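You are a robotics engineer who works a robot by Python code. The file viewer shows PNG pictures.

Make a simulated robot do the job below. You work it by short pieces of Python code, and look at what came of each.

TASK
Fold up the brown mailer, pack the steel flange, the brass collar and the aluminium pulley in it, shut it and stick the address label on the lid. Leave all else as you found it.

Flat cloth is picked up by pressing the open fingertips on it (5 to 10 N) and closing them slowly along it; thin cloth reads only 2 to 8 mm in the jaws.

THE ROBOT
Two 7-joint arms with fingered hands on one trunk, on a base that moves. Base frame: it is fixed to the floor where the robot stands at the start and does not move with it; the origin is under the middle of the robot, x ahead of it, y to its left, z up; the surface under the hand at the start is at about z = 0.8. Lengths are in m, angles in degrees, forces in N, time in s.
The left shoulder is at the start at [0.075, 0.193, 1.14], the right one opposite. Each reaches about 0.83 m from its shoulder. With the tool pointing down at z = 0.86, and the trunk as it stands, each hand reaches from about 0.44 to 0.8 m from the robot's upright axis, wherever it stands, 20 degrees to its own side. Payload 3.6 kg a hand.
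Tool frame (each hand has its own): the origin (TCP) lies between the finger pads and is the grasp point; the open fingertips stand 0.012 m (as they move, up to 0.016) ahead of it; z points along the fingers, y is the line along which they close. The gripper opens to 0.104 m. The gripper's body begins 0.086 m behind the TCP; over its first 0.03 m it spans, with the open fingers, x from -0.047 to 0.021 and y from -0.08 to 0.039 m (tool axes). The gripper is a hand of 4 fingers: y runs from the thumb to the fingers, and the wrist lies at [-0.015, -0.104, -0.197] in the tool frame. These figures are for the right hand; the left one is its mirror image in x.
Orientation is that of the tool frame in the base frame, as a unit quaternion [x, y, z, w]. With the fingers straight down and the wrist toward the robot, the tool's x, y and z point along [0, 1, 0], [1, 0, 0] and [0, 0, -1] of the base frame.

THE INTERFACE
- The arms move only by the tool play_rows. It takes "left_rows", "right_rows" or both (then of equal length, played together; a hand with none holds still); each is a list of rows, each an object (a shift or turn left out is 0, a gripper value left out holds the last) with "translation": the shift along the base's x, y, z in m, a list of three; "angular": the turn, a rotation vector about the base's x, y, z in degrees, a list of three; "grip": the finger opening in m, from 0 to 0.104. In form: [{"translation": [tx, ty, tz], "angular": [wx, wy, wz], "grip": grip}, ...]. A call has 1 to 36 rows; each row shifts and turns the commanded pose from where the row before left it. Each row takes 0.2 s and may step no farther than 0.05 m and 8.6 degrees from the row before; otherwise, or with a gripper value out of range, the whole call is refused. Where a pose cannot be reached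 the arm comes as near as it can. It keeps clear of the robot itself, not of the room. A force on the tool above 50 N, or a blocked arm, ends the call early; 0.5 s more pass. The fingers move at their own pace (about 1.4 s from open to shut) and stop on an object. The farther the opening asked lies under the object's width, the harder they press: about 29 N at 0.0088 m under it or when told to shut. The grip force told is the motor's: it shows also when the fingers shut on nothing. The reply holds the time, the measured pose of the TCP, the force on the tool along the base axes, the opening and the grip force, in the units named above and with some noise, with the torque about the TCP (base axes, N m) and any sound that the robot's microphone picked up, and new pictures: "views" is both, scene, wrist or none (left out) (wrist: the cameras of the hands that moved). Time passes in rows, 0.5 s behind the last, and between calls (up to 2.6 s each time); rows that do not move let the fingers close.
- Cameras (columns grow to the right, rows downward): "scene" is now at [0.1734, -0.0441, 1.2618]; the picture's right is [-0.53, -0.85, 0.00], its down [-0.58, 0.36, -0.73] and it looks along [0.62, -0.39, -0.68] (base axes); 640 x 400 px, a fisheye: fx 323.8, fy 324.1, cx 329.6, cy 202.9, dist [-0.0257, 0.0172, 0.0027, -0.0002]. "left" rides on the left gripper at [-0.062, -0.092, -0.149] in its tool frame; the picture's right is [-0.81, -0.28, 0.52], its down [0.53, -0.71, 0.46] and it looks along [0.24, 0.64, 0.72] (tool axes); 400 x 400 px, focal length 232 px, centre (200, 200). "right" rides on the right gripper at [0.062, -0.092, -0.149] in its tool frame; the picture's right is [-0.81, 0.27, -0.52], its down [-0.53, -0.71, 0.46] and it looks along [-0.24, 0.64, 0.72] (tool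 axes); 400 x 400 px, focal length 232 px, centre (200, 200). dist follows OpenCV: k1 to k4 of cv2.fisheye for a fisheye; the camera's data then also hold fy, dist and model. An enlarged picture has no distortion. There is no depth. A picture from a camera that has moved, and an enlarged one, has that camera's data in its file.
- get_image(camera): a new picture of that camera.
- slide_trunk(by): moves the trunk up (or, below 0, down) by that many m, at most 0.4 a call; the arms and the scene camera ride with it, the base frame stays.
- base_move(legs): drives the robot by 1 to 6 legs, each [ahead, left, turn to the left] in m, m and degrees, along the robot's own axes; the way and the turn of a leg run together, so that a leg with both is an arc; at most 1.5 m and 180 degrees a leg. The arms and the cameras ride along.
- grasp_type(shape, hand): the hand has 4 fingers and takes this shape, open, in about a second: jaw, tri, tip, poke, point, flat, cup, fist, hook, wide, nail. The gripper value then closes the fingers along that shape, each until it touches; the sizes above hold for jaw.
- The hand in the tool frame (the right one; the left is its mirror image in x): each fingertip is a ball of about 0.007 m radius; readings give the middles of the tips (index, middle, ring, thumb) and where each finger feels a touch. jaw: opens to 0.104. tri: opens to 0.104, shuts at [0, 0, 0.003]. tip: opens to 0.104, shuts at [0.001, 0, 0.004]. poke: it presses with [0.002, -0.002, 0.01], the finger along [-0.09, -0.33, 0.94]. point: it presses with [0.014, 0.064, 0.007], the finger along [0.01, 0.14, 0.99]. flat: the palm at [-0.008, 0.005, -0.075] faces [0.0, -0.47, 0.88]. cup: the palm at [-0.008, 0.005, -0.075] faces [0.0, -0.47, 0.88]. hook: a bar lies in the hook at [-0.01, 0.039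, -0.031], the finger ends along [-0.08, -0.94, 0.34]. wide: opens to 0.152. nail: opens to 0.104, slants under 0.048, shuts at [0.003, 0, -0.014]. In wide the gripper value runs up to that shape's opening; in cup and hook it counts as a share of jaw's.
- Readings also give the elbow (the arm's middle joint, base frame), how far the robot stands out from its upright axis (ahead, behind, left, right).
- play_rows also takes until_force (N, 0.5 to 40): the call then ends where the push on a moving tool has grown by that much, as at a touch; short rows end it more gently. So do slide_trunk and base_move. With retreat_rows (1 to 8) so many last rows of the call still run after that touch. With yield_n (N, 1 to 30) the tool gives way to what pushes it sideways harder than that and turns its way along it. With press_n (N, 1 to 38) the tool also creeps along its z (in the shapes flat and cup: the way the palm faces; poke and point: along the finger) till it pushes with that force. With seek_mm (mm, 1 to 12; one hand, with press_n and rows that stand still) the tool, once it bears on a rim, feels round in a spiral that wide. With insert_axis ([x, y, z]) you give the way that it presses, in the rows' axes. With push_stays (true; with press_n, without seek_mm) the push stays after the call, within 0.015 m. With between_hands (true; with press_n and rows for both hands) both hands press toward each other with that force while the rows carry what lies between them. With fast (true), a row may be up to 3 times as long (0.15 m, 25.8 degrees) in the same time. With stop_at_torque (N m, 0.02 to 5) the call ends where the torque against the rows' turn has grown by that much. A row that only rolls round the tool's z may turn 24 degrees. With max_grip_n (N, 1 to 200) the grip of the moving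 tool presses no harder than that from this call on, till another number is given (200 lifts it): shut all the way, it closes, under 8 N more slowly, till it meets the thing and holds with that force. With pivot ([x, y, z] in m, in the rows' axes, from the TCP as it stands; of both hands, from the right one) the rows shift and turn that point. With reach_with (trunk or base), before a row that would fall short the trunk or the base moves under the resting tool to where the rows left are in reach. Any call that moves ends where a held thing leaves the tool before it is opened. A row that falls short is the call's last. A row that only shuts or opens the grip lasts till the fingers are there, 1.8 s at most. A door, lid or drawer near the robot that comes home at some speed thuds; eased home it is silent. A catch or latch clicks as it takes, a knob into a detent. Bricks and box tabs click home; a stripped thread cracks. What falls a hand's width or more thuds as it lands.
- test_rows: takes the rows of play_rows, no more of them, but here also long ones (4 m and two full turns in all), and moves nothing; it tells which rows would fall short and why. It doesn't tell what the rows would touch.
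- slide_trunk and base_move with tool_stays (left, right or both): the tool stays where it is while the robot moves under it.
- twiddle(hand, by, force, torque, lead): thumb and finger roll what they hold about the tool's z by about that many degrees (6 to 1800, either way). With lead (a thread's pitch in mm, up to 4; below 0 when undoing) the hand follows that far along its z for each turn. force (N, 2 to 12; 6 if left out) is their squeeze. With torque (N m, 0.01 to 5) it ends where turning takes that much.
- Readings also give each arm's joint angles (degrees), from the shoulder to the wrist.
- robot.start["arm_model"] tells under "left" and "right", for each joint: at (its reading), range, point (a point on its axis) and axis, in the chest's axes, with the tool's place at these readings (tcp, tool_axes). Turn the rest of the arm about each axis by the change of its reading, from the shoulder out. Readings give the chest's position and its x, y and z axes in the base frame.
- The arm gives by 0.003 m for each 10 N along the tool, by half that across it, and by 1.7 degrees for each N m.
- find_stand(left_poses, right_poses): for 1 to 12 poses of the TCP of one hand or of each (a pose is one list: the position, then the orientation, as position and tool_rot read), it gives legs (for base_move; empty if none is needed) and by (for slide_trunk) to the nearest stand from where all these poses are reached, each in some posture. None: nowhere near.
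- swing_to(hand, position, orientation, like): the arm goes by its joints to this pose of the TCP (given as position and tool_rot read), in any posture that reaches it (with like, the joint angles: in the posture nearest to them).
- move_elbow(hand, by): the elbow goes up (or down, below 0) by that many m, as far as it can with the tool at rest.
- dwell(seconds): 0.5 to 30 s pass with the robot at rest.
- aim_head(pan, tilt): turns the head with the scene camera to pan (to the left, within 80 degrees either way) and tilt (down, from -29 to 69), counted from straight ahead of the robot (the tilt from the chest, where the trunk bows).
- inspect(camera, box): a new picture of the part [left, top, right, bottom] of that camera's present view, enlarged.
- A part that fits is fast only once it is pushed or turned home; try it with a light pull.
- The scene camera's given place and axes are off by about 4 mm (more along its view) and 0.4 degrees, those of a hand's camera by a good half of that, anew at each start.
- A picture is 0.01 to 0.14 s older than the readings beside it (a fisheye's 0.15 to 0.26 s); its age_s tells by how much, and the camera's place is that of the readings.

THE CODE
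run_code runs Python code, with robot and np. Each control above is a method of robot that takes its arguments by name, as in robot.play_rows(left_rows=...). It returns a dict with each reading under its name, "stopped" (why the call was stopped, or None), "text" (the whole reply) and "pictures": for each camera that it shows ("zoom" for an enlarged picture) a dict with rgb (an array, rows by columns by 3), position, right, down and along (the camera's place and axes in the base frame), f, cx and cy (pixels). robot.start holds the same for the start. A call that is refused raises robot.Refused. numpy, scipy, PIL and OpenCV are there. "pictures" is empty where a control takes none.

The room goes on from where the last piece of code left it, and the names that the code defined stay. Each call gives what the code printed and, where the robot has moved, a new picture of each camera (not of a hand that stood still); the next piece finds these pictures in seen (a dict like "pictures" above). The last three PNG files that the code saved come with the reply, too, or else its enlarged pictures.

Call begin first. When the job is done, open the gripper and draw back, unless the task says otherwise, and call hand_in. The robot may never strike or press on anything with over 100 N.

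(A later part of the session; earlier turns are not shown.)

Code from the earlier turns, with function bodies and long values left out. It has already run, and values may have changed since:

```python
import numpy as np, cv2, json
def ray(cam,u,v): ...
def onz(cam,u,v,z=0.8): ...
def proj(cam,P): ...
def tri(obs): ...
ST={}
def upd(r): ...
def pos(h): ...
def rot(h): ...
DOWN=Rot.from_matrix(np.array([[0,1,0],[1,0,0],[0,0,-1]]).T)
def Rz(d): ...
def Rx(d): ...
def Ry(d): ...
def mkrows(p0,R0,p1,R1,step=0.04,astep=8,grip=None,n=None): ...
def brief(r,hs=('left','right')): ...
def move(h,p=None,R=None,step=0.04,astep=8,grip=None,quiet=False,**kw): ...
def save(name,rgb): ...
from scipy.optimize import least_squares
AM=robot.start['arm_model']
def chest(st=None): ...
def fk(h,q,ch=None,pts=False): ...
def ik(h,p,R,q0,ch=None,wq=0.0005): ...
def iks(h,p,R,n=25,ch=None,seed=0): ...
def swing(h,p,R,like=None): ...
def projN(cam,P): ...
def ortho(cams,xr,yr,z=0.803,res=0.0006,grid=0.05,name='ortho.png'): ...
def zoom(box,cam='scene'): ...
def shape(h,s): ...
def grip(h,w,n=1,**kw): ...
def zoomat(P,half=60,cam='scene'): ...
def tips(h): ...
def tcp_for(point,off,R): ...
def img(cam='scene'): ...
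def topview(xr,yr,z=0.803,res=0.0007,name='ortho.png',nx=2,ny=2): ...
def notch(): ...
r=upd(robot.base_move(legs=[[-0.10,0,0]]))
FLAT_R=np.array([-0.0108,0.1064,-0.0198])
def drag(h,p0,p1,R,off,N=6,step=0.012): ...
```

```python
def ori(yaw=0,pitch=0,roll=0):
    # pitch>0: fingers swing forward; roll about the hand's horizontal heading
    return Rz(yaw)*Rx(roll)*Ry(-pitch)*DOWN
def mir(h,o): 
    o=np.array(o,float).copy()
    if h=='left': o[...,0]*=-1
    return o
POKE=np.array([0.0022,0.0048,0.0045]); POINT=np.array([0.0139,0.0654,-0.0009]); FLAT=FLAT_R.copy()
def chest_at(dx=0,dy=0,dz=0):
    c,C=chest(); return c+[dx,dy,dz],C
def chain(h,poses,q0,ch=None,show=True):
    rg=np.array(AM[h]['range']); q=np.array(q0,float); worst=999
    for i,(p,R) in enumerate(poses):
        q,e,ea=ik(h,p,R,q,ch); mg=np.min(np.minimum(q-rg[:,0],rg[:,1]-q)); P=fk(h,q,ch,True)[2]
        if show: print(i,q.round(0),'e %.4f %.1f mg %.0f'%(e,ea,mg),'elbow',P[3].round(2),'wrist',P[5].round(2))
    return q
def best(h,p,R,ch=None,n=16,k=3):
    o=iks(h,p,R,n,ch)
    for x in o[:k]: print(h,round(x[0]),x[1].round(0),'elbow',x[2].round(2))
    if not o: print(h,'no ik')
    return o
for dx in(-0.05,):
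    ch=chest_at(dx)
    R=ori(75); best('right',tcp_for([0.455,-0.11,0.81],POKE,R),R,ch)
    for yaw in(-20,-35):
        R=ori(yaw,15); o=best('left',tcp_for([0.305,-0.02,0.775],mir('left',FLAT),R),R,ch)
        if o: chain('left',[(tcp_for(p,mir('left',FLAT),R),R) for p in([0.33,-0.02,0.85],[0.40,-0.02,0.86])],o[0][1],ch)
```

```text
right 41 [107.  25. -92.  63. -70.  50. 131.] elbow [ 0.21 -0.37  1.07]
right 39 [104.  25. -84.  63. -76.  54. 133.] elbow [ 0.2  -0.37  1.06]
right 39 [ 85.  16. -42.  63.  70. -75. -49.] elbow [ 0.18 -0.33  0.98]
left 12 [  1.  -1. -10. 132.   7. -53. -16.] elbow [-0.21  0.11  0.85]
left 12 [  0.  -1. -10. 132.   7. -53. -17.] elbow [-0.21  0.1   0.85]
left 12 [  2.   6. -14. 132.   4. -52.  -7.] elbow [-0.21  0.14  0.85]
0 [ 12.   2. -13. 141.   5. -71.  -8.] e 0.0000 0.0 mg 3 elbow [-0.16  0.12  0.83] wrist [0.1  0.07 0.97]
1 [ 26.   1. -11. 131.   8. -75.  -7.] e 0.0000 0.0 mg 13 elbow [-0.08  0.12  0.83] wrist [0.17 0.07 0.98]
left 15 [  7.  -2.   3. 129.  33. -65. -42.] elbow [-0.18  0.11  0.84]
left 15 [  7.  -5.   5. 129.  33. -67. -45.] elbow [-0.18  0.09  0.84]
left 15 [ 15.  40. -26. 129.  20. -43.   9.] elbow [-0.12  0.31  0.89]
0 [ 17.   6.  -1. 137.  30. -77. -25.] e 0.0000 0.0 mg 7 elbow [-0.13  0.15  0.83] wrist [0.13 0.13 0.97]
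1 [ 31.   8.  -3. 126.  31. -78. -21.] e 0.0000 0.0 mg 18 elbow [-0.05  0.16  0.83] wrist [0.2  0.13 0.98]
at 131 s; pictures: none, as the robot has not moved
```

```python
r=upd(robot.base_move(legs=[[-0.05,0,0]])); print(r['robot x, y, heading'])
shape('right','poke'); shape('left','flat'); upd(robot.dwell(seconds=1)); print(ST['right_fingertips'],ST['left_fingertips'])
RL=ori(-35,15); FL=mir('left',FLAT)
swing('left',tcp_for([0.26,0.0,0.92],FL,RL),RL,[15,40,-26,129,20,-43,9])
RR=ori(75)
move('right',tcp_for([0.455,-0.12,0.86],POKE,RR),RR)
def hold(h,xy,R,off,N=10,z0=0.83):
    move(h,tcp_for([xy[0],xy[1],z0],off,R),R,quiet=True)
    upd(robot.play_rows(**{h+'_rows':[{'translation':[0,0,-0.002]}]*int((z0-0.80)/0.002)},until_force=2))
    r=upd(robot.play_rows(**{h+'_rows':[{}]*6},press_n=N,insert_axis=[0,0,-1],push_stays=True)); brief(r,[h]); print(tips(h)[0])
hold('right',(0.455,-0.12),RR,POKE,10)
move('left',tcp_for([0.25,-0.01,0.772],FL,RL),RL); print(tips('left'))
```

```text
[-0.1555, -0.0769, 0.3]
poke 0.0 [[0.0022, 0.0058, 0.0045], [-0.0082, -0.0047, -0.0459], [-0.0253, -0.0078, -0.0523], [0.0108, 0.0016, -0.0398]]
flat 0.0 [[-0.0108, 0.0946, -0.0207], [0.0109, 0.1001, -0.0142], [0.0326, 0.0921, -0.0169], [-0.0474, 0.0537, -0.0461]]
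[[0.003, 0.0003, 0.0032], [-0.0089, -0.0038, -0.047], [-0.0264, -0.0071, -0.0555], [0.0058, -0.0026, -0.0406]] [[-0.0122, 0.094, -0.022], [0.0106, 0.1053, -0.0204], [0.0326, 0.0977, -0.024], [-0.0406, 0.0558, -0.047]]
Traceback (most recent call last):
  File "code24", line 5, in <module>
    swing('left',tcp_for([0.26,0.0,0.92],FL,RL),RL,[15,40,-26,129,20,-43,9])
    ~~~~~^^^^^^^^^^^^^^^^^^^^^^^^^^^^^^^^^^^^^^^^^^^^^^^^^^^^^^^^^^^^^^^^^^^
  File "code5", line 4, in swing
    r=upd(robot.swing_to(hand=h,position=[float(x) for x in p],orientation=R.as_quat().tolist(),**kw)); brief(r,[h]); return r
          ~~~~~~~~~~~~~~^^^^^^^^^^^^^^^^^^^^^^^^^^^^^^^^^^^^^^^^^^^^^^^^^^^^^^^^^^^^^^^^^^^^^^^^^^^^^
Refused: it found no way there; nothing moved
at 135 s; pictures: scene, right, left
```

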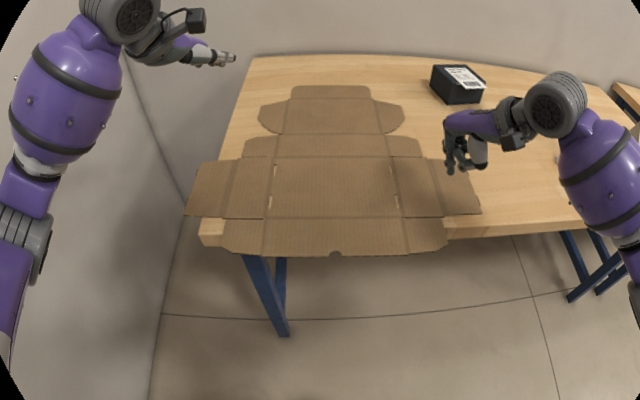

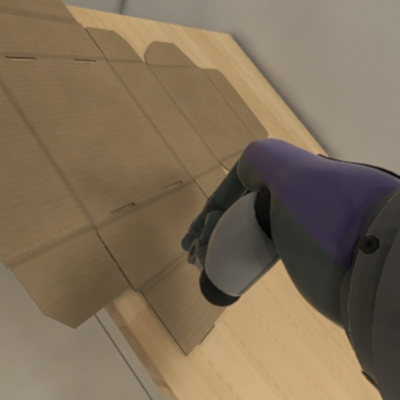

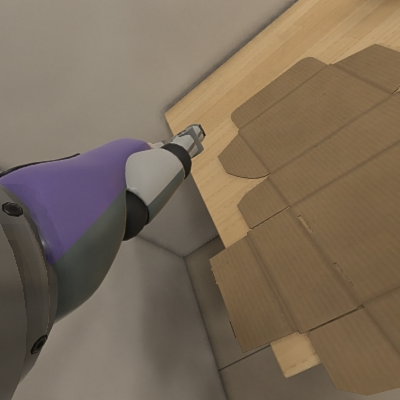

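```python
def path_rows(h,poses,step=0.04,astep=8,p0=None,R0=None):
    p=pos(h) if p0 is None else p0; R=rot(h) if R0 is None else R0; rows=[]
    for (p1,R1) in poses:
        rows+=mkrows(p,R,p1,R1,step,astep); p=np.array(p1); R=R1
    return rows
def test(h,poses):
    rows=path_rows(h,poses,step=0.2,astep=30)
    t=robot.test_rows(**{h+'_rows':rows})['text']; print(t); return t
POKE=np.array([0.003,0.0003,0.0035])
for yaw in(-35,-50):
    RL=ori(yaw,15)
    ps=[(tcp_for(p,FL,RL),RL) for p in([0.33,0.0,0.90],[0.26,0.0,0.84],[0.26,0.0,0.772],[0.305,0,0.772],[0.33,-0.0,0.85],[0.40,-0.0,0.86])]
    test('left',ps); chain('left',ps,ST['left_joint angles'])
```

```text
left hand would fall short: row 3 (row 3: joint 4 at its end (1 is at the shoulder); short by 0.058 m and 0.0 degrees; another posture of the arm reaches the last pose; with reach_with the robot looks for a place from which the rows are in reach)
left fingertips at the last pose, as now bent (base frame): [[0.377, -0.013, 0.858], [0.4, -0.001, 0.86], [0.406, 0.022, 0.861], [0.326, -0.011, 0.873]]
0 [ 38.  61. -32. 143.  32. -53.  30.] e 0.0000 0.0 mg 1 elbow [-0.04  0.38  0.98] wrist [0.13 0.15 1.02]
1 [  0.  21.   0. 143.  37. -60. -19.] e 0.0075 1.4 mg 1 elbow [-0.21  0.23  0.88] wrist [0.06 0.15 0.95]
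2 [ -3.  16.  -1. 133.  36. -51. -30.] e 0.0000 0.0 mg 11 elbow [-0.23  0.2   0.88] wrist [0.06 0.15 0.89]
3 [  6.  17.  -3. 128.  36. -54. -28.] e 0.0000 0.0 mg 16 elbow [-0.18  0.2   0.86] wrist [0.1  0.15 0.89]
4 [ 17.  23.  -5. 136.  35. -67. -12.] e 0.0000 0.0 mg 8 elbow [-0.12  0.24  0.86] wrist [0.13 0.15 0.97]
5 [ 31.  21.  -6. 125.  37. -71. -14.] e 0.0000 0.0 mg 19 elbow [-0.05  0.22  0.85] wrist [0.2  0.15 0.98]
every row is in reach
left fingertips at the last pose, as now bent (base frame): [[0.375, -0.006, 0.858], [0.4, -0.001, 0.86], [0.411, 0.02, 0.861], [0.326, 0.009, 0.873]]
0 [ 47.  70. -36. 132.  62. -38.   2.] e 0.0000 0.0 mg 12 elbow [-0.03  0.4   1.03] wrist [0.17 0.19 1.02]
1 [ 26.  74. -35. 137.  38. -26.  13.] e 0.0000 0.0 mg 7 elbow [-0.07  0.41  1.04] wrist [0.1  0.19 0.96]
2 [ 26.  67. -42. 126.  36. -20.   6.] e 0.0000 0.0 mg 18 elbow [-0.08  0.39  1.  ] wrist [0.1  0.19 0.89]
3 [ 36.  63. -45. 120.  50. -23.  -5.] e 0.0000 0.0 mg 24 elbow [-0.05  0.38  0.98] wrist [0.15 0.19 0.89]
4 [ 43.  67. -41. 127.  58. -33.  -2.] e 0.0000 0.0 mg 17 elbow [-0.03  0.39  1.01] wrist [0.17 0.19 0.97]
5 [ 56.  58. -43. 114.  68. -40. -12.] e 0.0000 0.0 mg 30 elbow [0.01 0.37 0.99] wrist [0.24 0.19 0.98]
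at 135 s; pictures: scene
```

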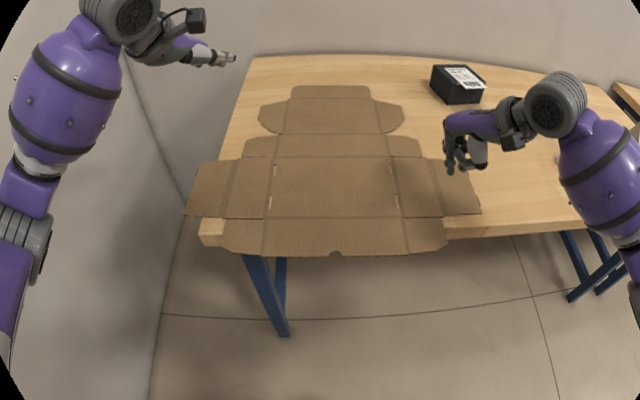

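```python
r=upd(robot.base_move(legs=[[-0.035,0,0]])); print(r['robot x, y, heading'])
def play(h,poses,step=0.04,astep=8,quiet=False,**kw):
    rows=path_rows(h,poses,step,astep)
    for i in range(0,len(rows),36):
        r=upd(robot.play_rows(**{h+'_rows':rows[i:i+36]},**kw))
        if r.get('stopped') or 'out of reach' in r['text']: break
    if not quiet or r.get('stopped') or 'out of reach' in r['text']:
        brief(r,[h]); print('   err',np.round(pos(h)-poses[-1][0],4),round(np.degrees((rot(h)*poses[-1][1].inv()).magnitude()),1))
    return r
def hold(h,xy,R,off,N=10,z0=0.83):
    move(h,tcp_for([xy[0],xy[1],z0],off,R),R,quiet=True)
    upd(robot.play_rows(**{h+'_rows':[{'translation':[0,0,-0.002]}]*int((z0-0.80)/0.002)},until_force=2))
    r=upd(robot.play_rows(**{h+'_rows':[{}]*6},press_n=N,insert_axis=[0,0,-1],push_stays=True)); brief(r,[h]); print(tips(h)[0])
RL=ori(-45,15)
ps=[(tcp_for(p,FL,RL),RL) for p in([0.33,-0.02,0.90],[0.255,-0.03,0.83],[0.255,-0.03,0.772],[0.305,-0.03,0.772],[0.33,-0.03,0.85],[0.40,-0.03,0.86])]
t=test('left',ps)
if 'every row' in t:
    RR=ori(70)
    move('right',tcp_for([0.455,-0.13,0.87],POKE,RR),RR)
    hold('right',(0.455,-0.13),RR,POKE,10)
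    play('left',ps[:3]); print(tips('left'))
```

```text
[-0.1898, -0.0809, 0.3]
every row is in reach
left fingertips at the last pose, as now bent (base frame): [[0.375, -0.036, 0.859], [0.4, -0.028, 0.86], [0.409, -0.006, 0.862], [0.325, -0.025, 0.873]]
right p [ 0.4558 -0.1337  0.8726] F [0.2, -0.8, 0.2] w 0.0 gF 0.1 J [94.1, 16.4, -44.9, 56.3, 73.7, -76.5, -45.0]
  >> right joints allow a turn about the tool's z of: [150.0, -20.0]
   err [-0.0019 -0.0024 -0.0009] 0.3
right p [ 0.4597 -0.127   0.8128] F [-0.2, 0.8, 9.8] w 0.0 gF 0.1 J [90.0, 13.6, -44.7, 49.6, 72.5, -70.1, -51.6]
  >> left_mean force: [0.22, -0.2, 0.07]
  >> right_mean force: [0.46, 1.17, 8.16]
  >> right_still pressing with: 10
  >> right_touch: [[0.0043, 0.0019, 0.0099], -, -, -]
  >> right joints allow a turn about the tool's z of: [140.0, -10.0]
[ 0.4566 -0.1282  0.8107]
left p [0.1808 0.0331 0.727 ] F [-0.5, -0.1, 0.8] w 0.0 gF 0.0 J [25.5, 53.4, -37.2, 126.2, 29.1, -33.4, 8.8]
  >> right_still pressing with: 10
  >> right_touch: [[0.0056, 0.0041, 0.0113], -, -, -]
  >> left joints allow a turn about the tool's z of: [270.0, -70.0]
   err [0.0025 0.0017 0.0017] 0.4
[[ 0.2326 -0.0363  0.7723]
 [ 0.2563 -0.0281  0.7736]
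 [ 0.2661 -0.0067  0.7753]
 [ 0.1814 -0.0255  0.7865]]
at 147 s; pictures: scene, right, left
```

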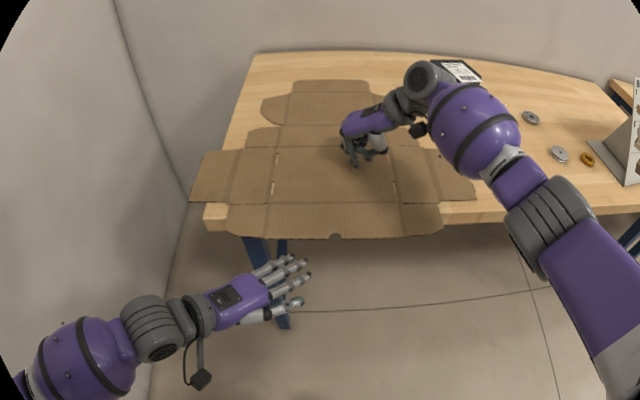

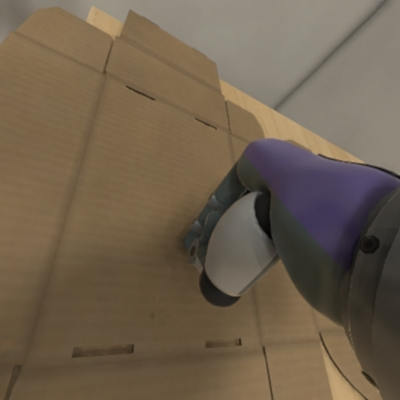

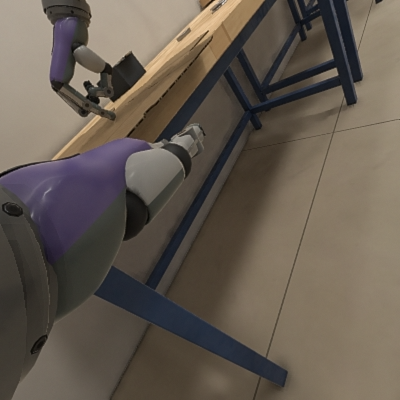

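```python
RING_L=np.array([0.0326,0.0977,-0.024])
def fw(th,rho=0.058,y=-0.007,off=0.009,cx=0.363):
    t=np.radians(th); return np.array([cx-rho*np.cos(t)-off*np.sin(t),y,0.802+rho*np.sin(t)-off*np.cos(t)])
def meanF(h,s=0.8):
    r=upd(robot.dwell(seconds=s)); return np.array(r.get(h+'_mean force',r[h+'_contact_force']))
play('left',[(tcp_for([0.312,-0.007,0.772],RING_L,RL),RL)],step=0.015,quiet=True); print(tips('left')[2],meanF('left'))
for ths in([0,10,20],[30,40,50],[60,70],[80,90]):
    play('left',[(tcp_for(fw(t),RING_L,RL),RL) for t in ths],step=0.006,quiet=True)
    print(ths[-1],tips('left')[2],meanF('left'),ST.get('left_touch'),ST['right_contact_force'])
```

```text
[ 0.3116 -0.0077  0.7703] [-0.21  0.05 -0.39]
20 [ 0.3049 -0.0071  0.8103] [-0.9  -1.03 -3.31] [None, None, [0.0349, 0.0791, -0.0436], None] [1.7, 2.1, 9.8]
50 [ 0.3194 -0.0085  0.8388] [-2.6   1.13 -3.41] [None, None, [0.0357, 0.1005, -0.0288], None] [2.7, 1.4, 9.2]
70 [ 0.3312 -0.0051  0.8497] [-3.23  1.5  -4.22] [None, None, [0.0369, 0.1038, -0.023], None] [2.8, 2.9, 11.1]
90 [ 0.3556 -0.0076  0.8636] [ 0.07  0.19 -0.27] [None, None, [0.0369, 0.1038, -0.023], None] [0.8, 2.3, 8.5]
at 160 s; pictures: scene, right, left
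```

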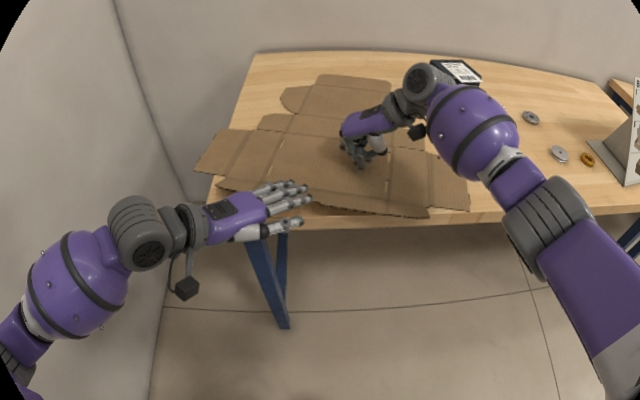

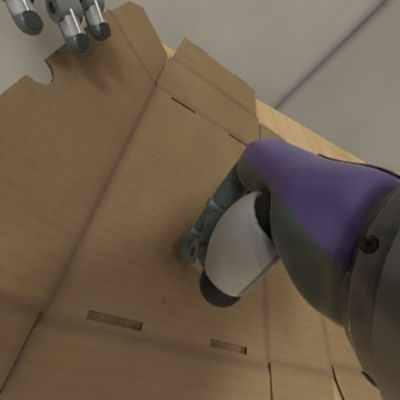

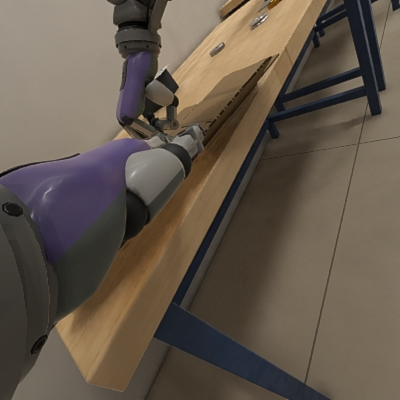

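```python
move('left',pos('left')+[-0.06,0.05,0.03],quiet=True)
o=topview((0.25,0.85),(-0.42,0.28),nx=2)
ZA=zoom([200,100,480,240]); save('za.png',ZA['rgb'])
```

```text
at 161 s; pictures: scene, left, ortho.png, za.png
```

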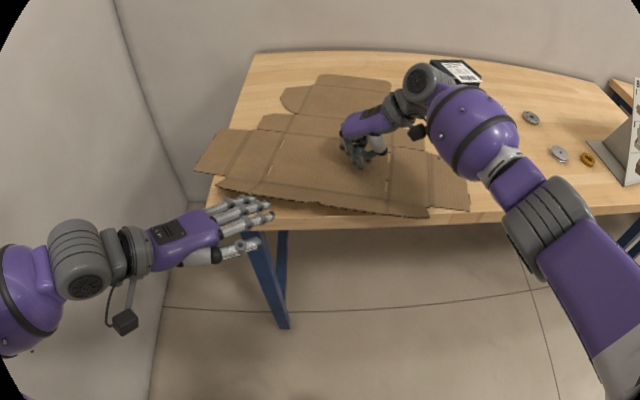

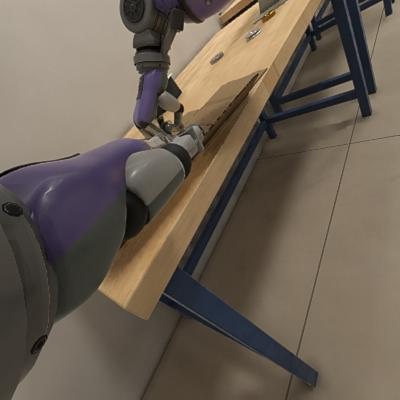

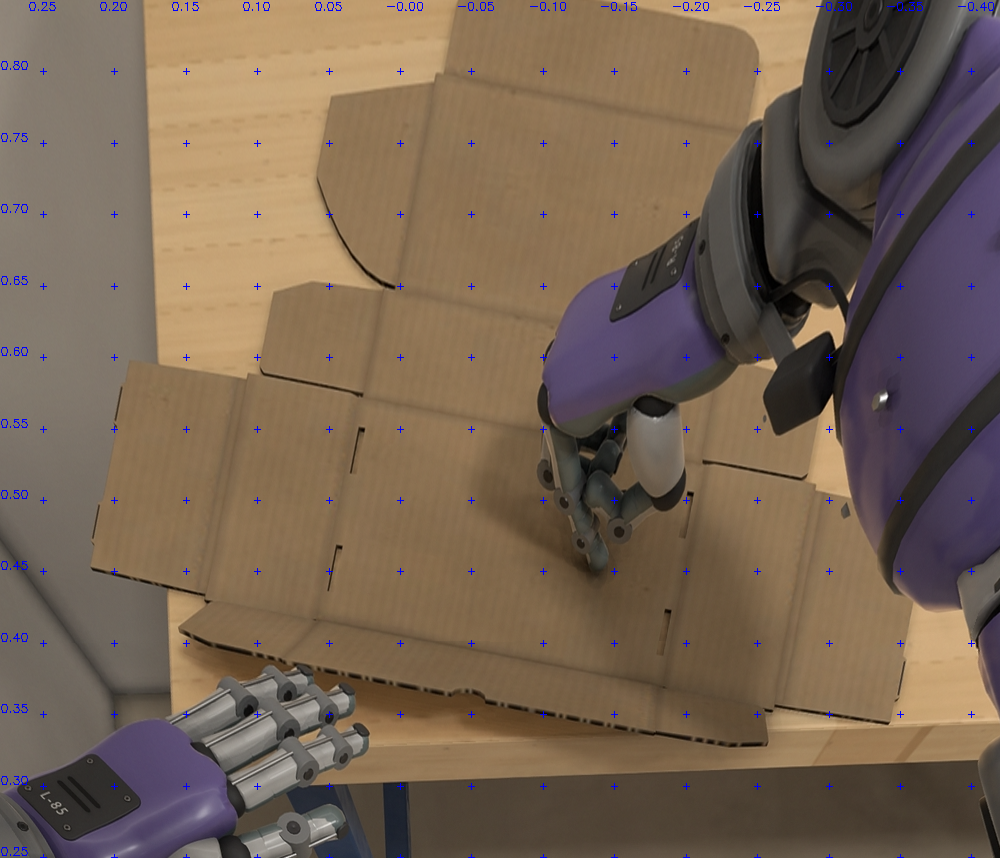

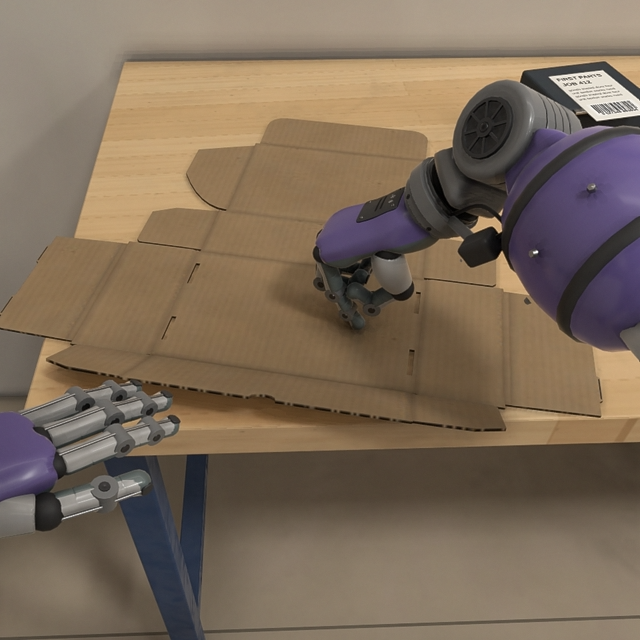

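```python
def px2w(c,r): return np.array([1.06-r*0.0005,0.24-c*0.0005])
cen=np.mean([px2w(*p) for p in[(402,1018),(888,1006),(395,697),(880,686)]],0); yw=np.radians(1.33)
def tob(c,r):
    d=px2w(c,r)-cen; return np.round(1000*np.array([d[0]*np.cos(yw)+d[1]*np.sin(yw),-d[0]*np.sin(yw)+d[1]*np.cos(yw)]),1)
print(cen)
for n,ps in dict(crease=[(402,1016),(888,1005),(395,698),(880,687)],fw=[(407,1169),(889,1158)],fear=[(254,1030),(257,1138),(308,1162),(405,1166),(1036,1012),(1037,1121),(988,1146),(890,1155)],side=[(238,1021),(232,699),(1048,1003),(1041,683)],inner=[(75,1011),(66,715),(1211,985),(1204,692),(224,1014),(219,707),(1058,995),(1053,690)],bw=[(391,541),(874,531)],bear=[(391,548),(292,554),(243,580),(246,686),(252,693),(876,537),(973,541),(1023,565),(1025,672)],lid=[(407,540),(400,232),(850,223),(858,529)],wing=[(400,246),(264,296),(267,408),(330,500),(385,535),(851,237),(988,282),(990,396)],tuck=[(408,226),(406,130),(450,87),(795,80),(837,125),(839,218)],slot=[(400,740),(409,804),(404,907),(413,971),(868,730),(878,794)]).items():
    print(n,[tuple(tob(*p).tolist()) for p in ps])
```

```text
[ 0.6341 -0.0806]
crease [(-79.3, 121.5), (-79.5, -121.6), (79.7, 121.3), (79.6, -121.3)]
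fw [(-155.9, 120.8), (-156.0, -120.3)]
fear [(-84.6, 195.6), (-138.6, 195.4), (-151.2, 170.2), (-154.3, 121.7), (-84.7, -195.5), (-139.2, -194.7), (-151.1, -169.9), (-154.5, -120.8)]
side [(-79.9, 203.5), (81.1, 202.8), (-80.3, -201.6), (79.7, -201.8)]
inner [(-73.0, 284.9), (75.0, 286.0), (-73.2, -283.3), (73.3, -283.2), (-76.3, 210.5), (77.3, 209.4), (-76.4, -206.7), (76.1, -207.7)]
bw [(158.2, 121.5), (157.6, -120.1)]
bear [(154.7, 121.6), (152.9, 171.1), (140.5, 195.9), (87.4, 195.6), (83.9, 192.7), (154.6, -121.0), (151.5, -169.4), (138.9, -194.2), (85.4, -193.9)]
lid [(158.6, 113.5), (312.6, 113.4), (311.9, -111.6), (158.8, -112.1)]
wing [(305.6, 113.6), (282.2, 182.1), (226.2, 181.9), (179.4, 151.5), (161.3, 124.4), (304.9, -112.0), (280.8, -179.9), (223.8, -179.6)]
tuck [(315.5, 109.3), (363.5, 109.2), (384.5, 86.7), (384.0, -85.8), (361.0, -106.3), (314.5, -106.2)]
slot [(58.7, 119.3), (26.6, 115.5), (-24.9, 119.2), (-57.0, 115.5), (58.2, -114.8), (26.1, -119.0)]
at 161 s; pictures: none, as the robot has not moved
```

```python
BOX=dict(x=0.46,y=-0.08,yaw=-11,z=0.803,F=40,B=0,FL=0,FR=0,BL=0,BR=0,SL=0,SR=0,IL=0,IR=0,LID=0,WL=0,WR=0,T=0)
def T4(R=None,t=(0,0,0)):
    M=np.eye(4); M[:3,3]=t
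    if R is not None: M[:3,:3]=R.as_matrix()
    return M
def child(par,origin,diry,ang):
    # child frame: u (x) away from the hinge, v (y) along the hinge, z = inner face normal
    return par@T4(None,(origin[0]/1000,origin[1]/1000,0))@T4(Rz(diry))@T4(Ry(-ang))
def frames(b):
    f={}; f['base']=T4(Rz(b['yaw']),(b['x'],b['y'],b['z']))@T4(Ry(-b.get('pitch',0))*Rx(b.get('roll',0)))
    f['F']=child(f['base'],(-79.5,0),180,b['F']); f['B']=child(f['base'],(79.5,0),0,b['B'])
    f['FL']=child(f['F'],(0,-120.5),-90,b['FL']); f['FR']=child(f['F'],(0,120.5),90,b['FR'])
    f['BL']=child(f['B'],(0,120.5),90,b['BL']); f['BR']=child(f['B'],(0,-120.5),-90,b['BR'])
    for s,sg in(('L',1),('R',-1)):
        f['S'+s]=child(f['base'],(0,123.5*sg),90*sg,b['S'+s])
        f['G'+s]=child(f['S'+s],(78.5,0),0,b.get('G'+s,b['I'+s]/2))
        f['I'+s]=child(f['G'+s],(6.5,0),0,b['I'+s]-b.get('G'+s,b['I'+s]/2))
    f['LID']=child(f['B'],(78.5,0),0,b['LID'])
    f['WL']=child(f['LID'],(0,112),90,b['WL']); f['WR']=child(f['LID'],(0,-112),-90,b['WR'])
    f['T']=child(f['LID'],(154,0),0,b['T'])
    return f
ear=[(0,4),(72,4.5),(74.5,7),(74.5,59.5),(49.5,72),(0,75)]
wing=[(0,2),(12,3),(26,10),(39,21),(55,43),(68.5,67),(68.5,123.5),(0,147)]
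neg=lambda P:[(u,-v) for u,v in P]
POLY=dict(base=[(-79.5,-123.5),(-79.5,123.5),(79.5,123.5),(79.5,-123.5)],F=[(0,-120.5),(77,-120.5),(77,-11),(66,0),(77,11),(77,120.5),(0,120.5)],B=[(0,-120.5),(78.5,-120.5),(78.5,120.5),(0,120.5)],
 FL=ear,FR=neg(ear),BL=neg(ear),BR=ear,SL=[(0,-80),(78.5,-80),(78.5,80),(0,80)],IL=[(0,-76.5),(75.5,-73.5),(75.5,73.5),(0,76.5)],GL=[(0,-76.5),(6.5,-76.5),(6.5,76.5),(0,76.5)],
 LID=[(0,-112.5),(154,-112.5),(154,112.5),(0,112.5)],WL=neg(wing),WR=wing,T=[(0,-108),(49,-108),(65,-102),(72,-86),(72,86),(65,102),(49,108),(0,108)])
for k in'SIG': POLY[k+'R']=POLY[k+'L']
def P3(panel,u,v,w=0,b=None):
    f=frames(b or BOX)[panel]; return (f@np.array([u/1000,v/1000,w/1000,1]))[:3]
def overlay(cam,b=None,name='ov.png',scale=1.5,only=None):
    b=b or BOX; im=cv2.resize(np.ascontiguousarray(cam['rgb']).astype(np.uint8),None,fx=scale,fy=scale,interpolation=cv2.INTER_CUBIC); f=frames(b)
    for k,P in POLY.items():
        if only and k not in only: continue
        Q=[]
        for i in range(len(P)):
            for s in np.linspace(0,1,6): Q.append(np.array(P[i])*(1-s)+np.array(P[(i+1)%len(P)])*s)
        W=np.array([(f[k]@np.array([q[0]/1000,q[1]/1000,0,1]))[:3] for q in Q]); u,v=projN(cam,W)
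        cv2.polylines(im,[np.round(np.c_[(u+.5)*scale-.5,(v+.5)*scale-.5]*8).astype(np.int32)],True,(0,255,255),1,cv2.LINE_AA,3)
    if name: save(name,im)
    return im
def fit(obs,free,b=None,apply=True):
    b=dict(b or BOX); sc={'x':.001,'y':.001,'z':.001}
    def res(v):
        bb=dict(b); bb.update({k:b.get(k,0)+v[i]*sc.get(k,1) for i,k in enumerate(free)})
        return np.concatenate([proj(c,P3(*pt,b=bb))-np.array(uv) for c,pt,uv in obs])
    s=least_squares(res,np.zeros(len(free)))
    b.update({k:b.get(k,0)+s.x[i]*sc.get(k,1) for i,k in enumerate(free)})
    print({k:round(float(b[k]),4) for k in free},'res',np.round(s.fun,1))
    if apply: BOX.update(b)
    return b
fit([(ZA,('SL',78.5,-80),(130,241)),(ZA,('IL',75.5,-73.5),(51,236)),(ZA,('IR',75.5,-73.5),(601,415)),(ZA,('LID',154,112.5),(254,145)),(ZA,('SR',78.5,80),(503,289)),(ZA,('FR',74.5,-59.5),(506,428)),(ZA,('FL',74.5,59.5),(47,359)),(ZA,('F',66,0),(262,395))],['x','y','yaw','F'])
overlay(ZA);
```

```text
{'x': 0.4701, 'y': -0.0766, 'yaw': -10.6655, 'F': 32.5459} res [-1.8  1.8  5.   1.7 -1.   0.   0.6 -1.5 -1.2 -0.4 -0.7 -0.3 -1.9  0.9  1.7 -0.4]
at 161 s; pictures: ov.png
```

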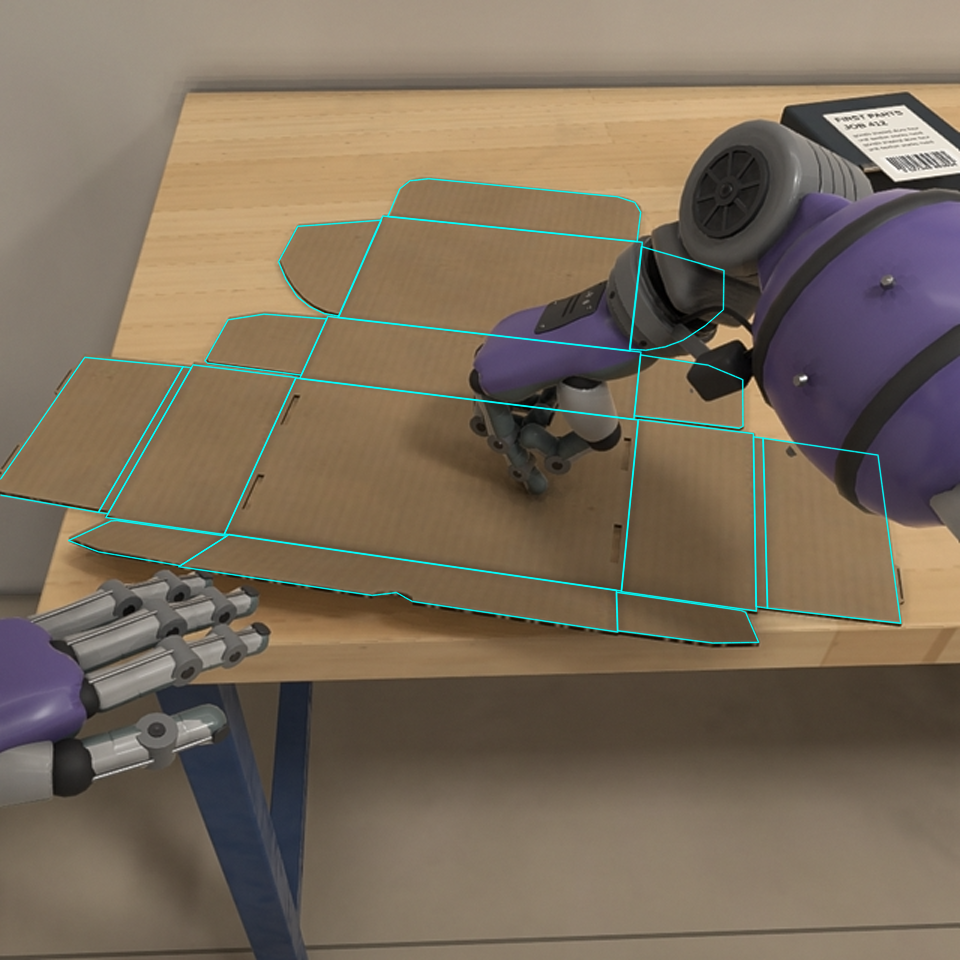

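```python
def Bp(X,Y,Z=0): return P3('base',X,Y,Z)
def at(panel,u,v,w,**ang):
    b=dict(BOX); b.update(ang); return P3(panel,u,v,w,b=b)
move('right',pos('right')+[0,0,0.025],quiet=True)
RR=ori(65)
hold('right',Bp(5,0)[:2],RR,POKE,16)
RL=ori(-45,15)
p0=at('F',55,-12,-11,F=30)
play('left',[(tcp_for(p0+[-0.06,0.01,0.0],RING_L,RL),RL),(tcp_for(p0+[-0.005,0,0],RING_L,RL),RL)],step=0.02)
for ths in([40,50,60],[70,80,90],[100,108,115]):
    play('left',[(tcp_for(at('F',55,-12,-10,F=t),RING_L,RL),RL) for t in ths],step=0.005,quiet=True)
    print(ths[-1],tips('left')[2],meanF('left'),ST.get('left_touch'),ST['right_contact_force'])
ZA=zoom([200,100,480,240]); overlay(ZA,dict(BOX,F=115));
```

```text
right p [ 0.4793 -0.0798  0.8131] F [-0.8, -0.6, 17.8] w 0.0 gF 0.1 J [94.9, 3.5, -44.4, 35.0, 68.9, -65.2, -50.8]
  >> left_mean force: [0.07, -0.12, 0.02]
  >> right_mean force: [0.27, 0.35, 13.4]
  >> right_still pressing with: 16
  >> right_touch: [[0.005, 0.0016, 0.0105], -, -, -]
  >> right joints allow a turn about the tool's z of: [110.0, 0.0]
[ 0.4759 -0.0805  0.8107]
left p [ 0.2529 -0.0012  0.7721] F [0.5, -0.2, -0.5] w 0.0 gF 0.1 J [43.5, 45.5, -40.6, 121.9, 37.5, -45.4, 6.9]
  >> right_still pressing with: 16
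  >> right_touch: [[0.005, 0.0, 0.0102], -, -, -]
  >> left joints allow a turn about the tool's z of: [260.0, -130.0]
   err [ 0.0013 -0.0002 -0.0004] 0.2
60 [ 0.3552 -0.0429  0.8409] [-3.09  0.42 -2.65] [None, None, [0.0367, 0.1041, -0.0215], None] [5.5, 2.9, 16.3]
90 [ 0.3849 -0.0467  0.8631] [-3.39  0.02 -1.1 ] [None, None, [0.0376, 0.107, -0.0265], None] [3.4, 3.3, 14.5]
115 [ 0.4098 -0.0519  0.8597] [-2.81  1.24  1.21] [None, None, [0.0371, 0.106, -0.0233], None] [3.0, 3.6, 16.5]
at 179 s; pictures: scene, right, left, ov.png
```

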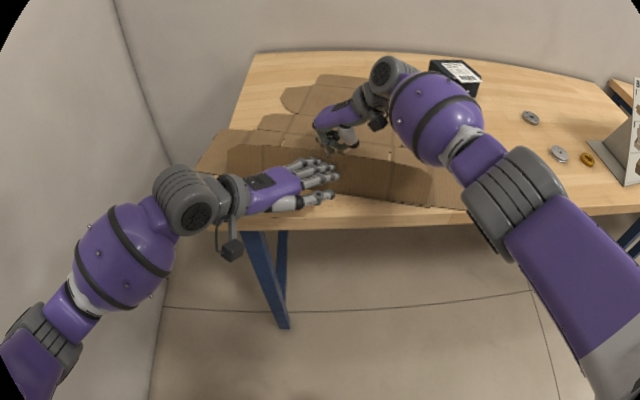

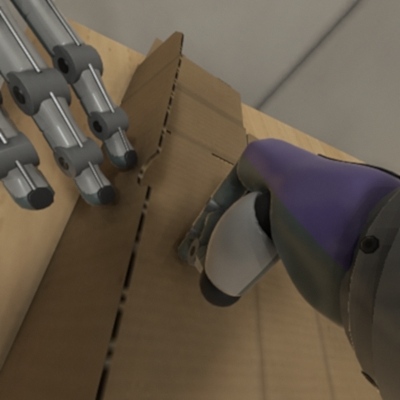

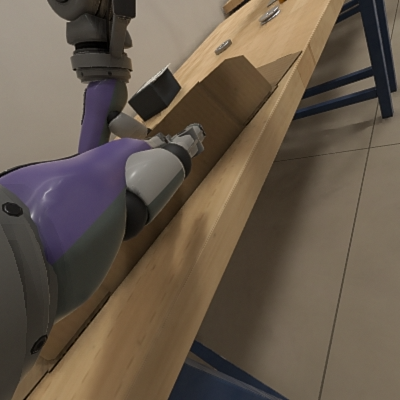

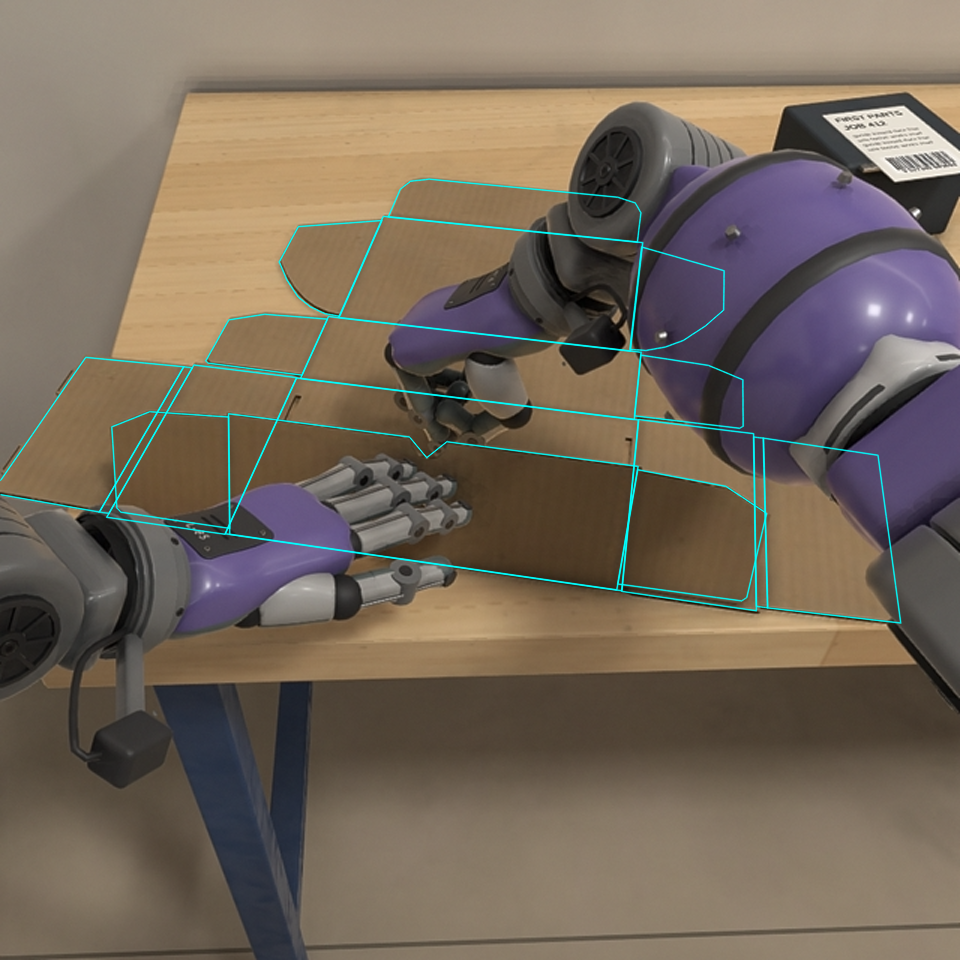

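```python
play('left',[(tcp_for(at('F',55,-12,-10,F=t),RING_L,RL),RL) for t in (100,85,70)],step=0.008,quiet=True)
move('left',pos('left')+[-0.04,0.07,0.0],quiet=True)
upd(robot.dwell(seconds=3))
ZA=zoom([200,100,480,240]); overlay(ZA,dict(BOX,F=85));
ZR=zoom([0,0,400,400],'right'); overlay(ZR,dict(BOX,F=85),'ov2.png');
```

```text
at 185 s; pictures: scene, left, ov.png, ov2.png
```

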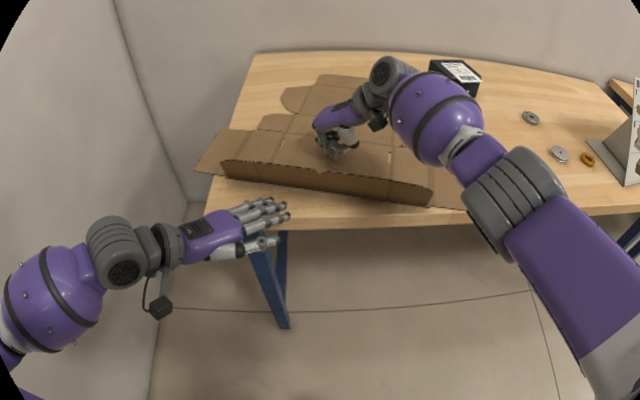

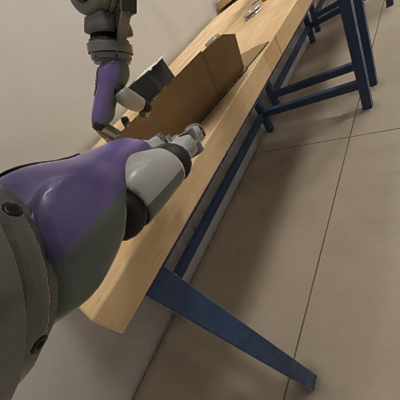

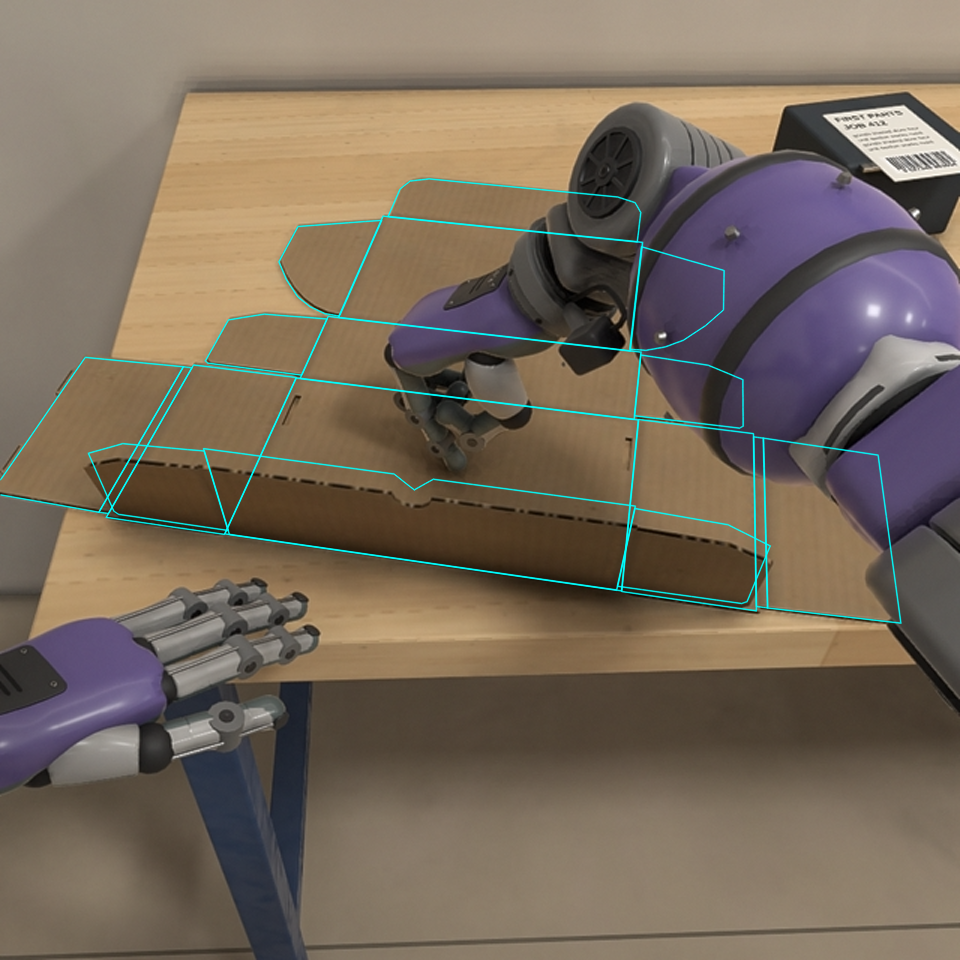

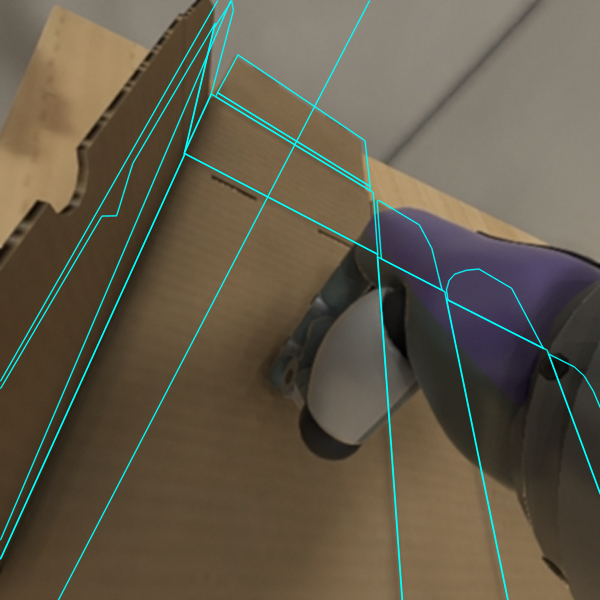

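```python
def s15(u,v): return ((u+.5)/1.5-.5,(v+.5)/1.5-.5)
fit([(ZA,('F',66,0),s15(414,503)),(ZA,('F',77,-120.5),s15(200,464)),(ZA,('F',77,120.5),s15(634,523)),(ZR,('F',66,0),s15(72,207))],['F'])
move('right',pos('right')+[0,0,0.025],quiet=True)
r=upd(robot.base_move(legs=[[0.035,0,0]])); print(r['robot x, y, heading'])
RR=ori(70)
hold('right',Bp(32,0)[:2],RR,POKE,15)
p0=at('F',55,-12,-11,F=70)
play('left',[(tcp_for(p0+[-0.03,0.005,0.0],RING_L,RL),RL),(tcp_for(p0,RING_L,RL),RL)],step=0.02,quiet=True)
for ths in([85,100,115],[125,134]):
    play('left',[(tcp_for(at('F',55,-12,-10,F=t),RING_L,RL),RL) for t in ths],step=0.005,quiet=True)
    print(ths[-1],tips('left')[2],meanF('left'),ST.get('left_touch'),ST['right_contact_force'])
ZA=zoom([200,100,480,240]); overlay(ZA,dict(BOX,F=134),'ov2.png');
play('left',[(tcp_for(at('F',55,-12,-10,F=t),RING_L,RL),RL) for t in (120,100,80)],step=0.008,quiet=True)
move('left',pos('left')+[-0.04,0.07,0.0],quiet=True)
upd(robot.dwell(seconds=3))
ZA=zoom([200,100,480,240]); overlay(ZA,dict(BOX,F=90));
```

```text
{'F': 75.827} res [-2.7  1.1 -2.5  0.8 -0.8  1.   2.7 -2.8]
[-0.1568, -0.0748, 0.3]
right p [ 0.5036 -0.0818  0.8146] F [0.6, -0.3, 15.4] w 0.0 gF 0.0 J [93.5, 4.9, -43.5, 38.6, 69.4, -68.3, -53.6]
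  >> left_mean force: [0.22, -0.12, -0.14]
  >> right_mean force: [0.86, 0.09, 11.71]
  >> right_still pressing with: 15
  >> right_touch: [[0.0044, 0.0018, 0.0099], -, -, -]
  >> right joints allow a turn about the tool's z of: [130.0, 0.0]
[ 0.5007 -0.082   0.8126]
115 [ 0.4057 -0.0523  0.8572] [-3.1   0.88 -0.02] [None, None, [0.0363, 0.1051, -0.0232], None] [1.0, 0.1, 14.9]
134 [ 0.4274 -0.0557  0.8555] [-3.5   1.07  1.29] [None, None, [0.0374, 0.1056, -0.0234], None] [-1.3, -3.2, 15.9]
at 205 s; pictures: scene, right, left, ov2.png, ov.png
```

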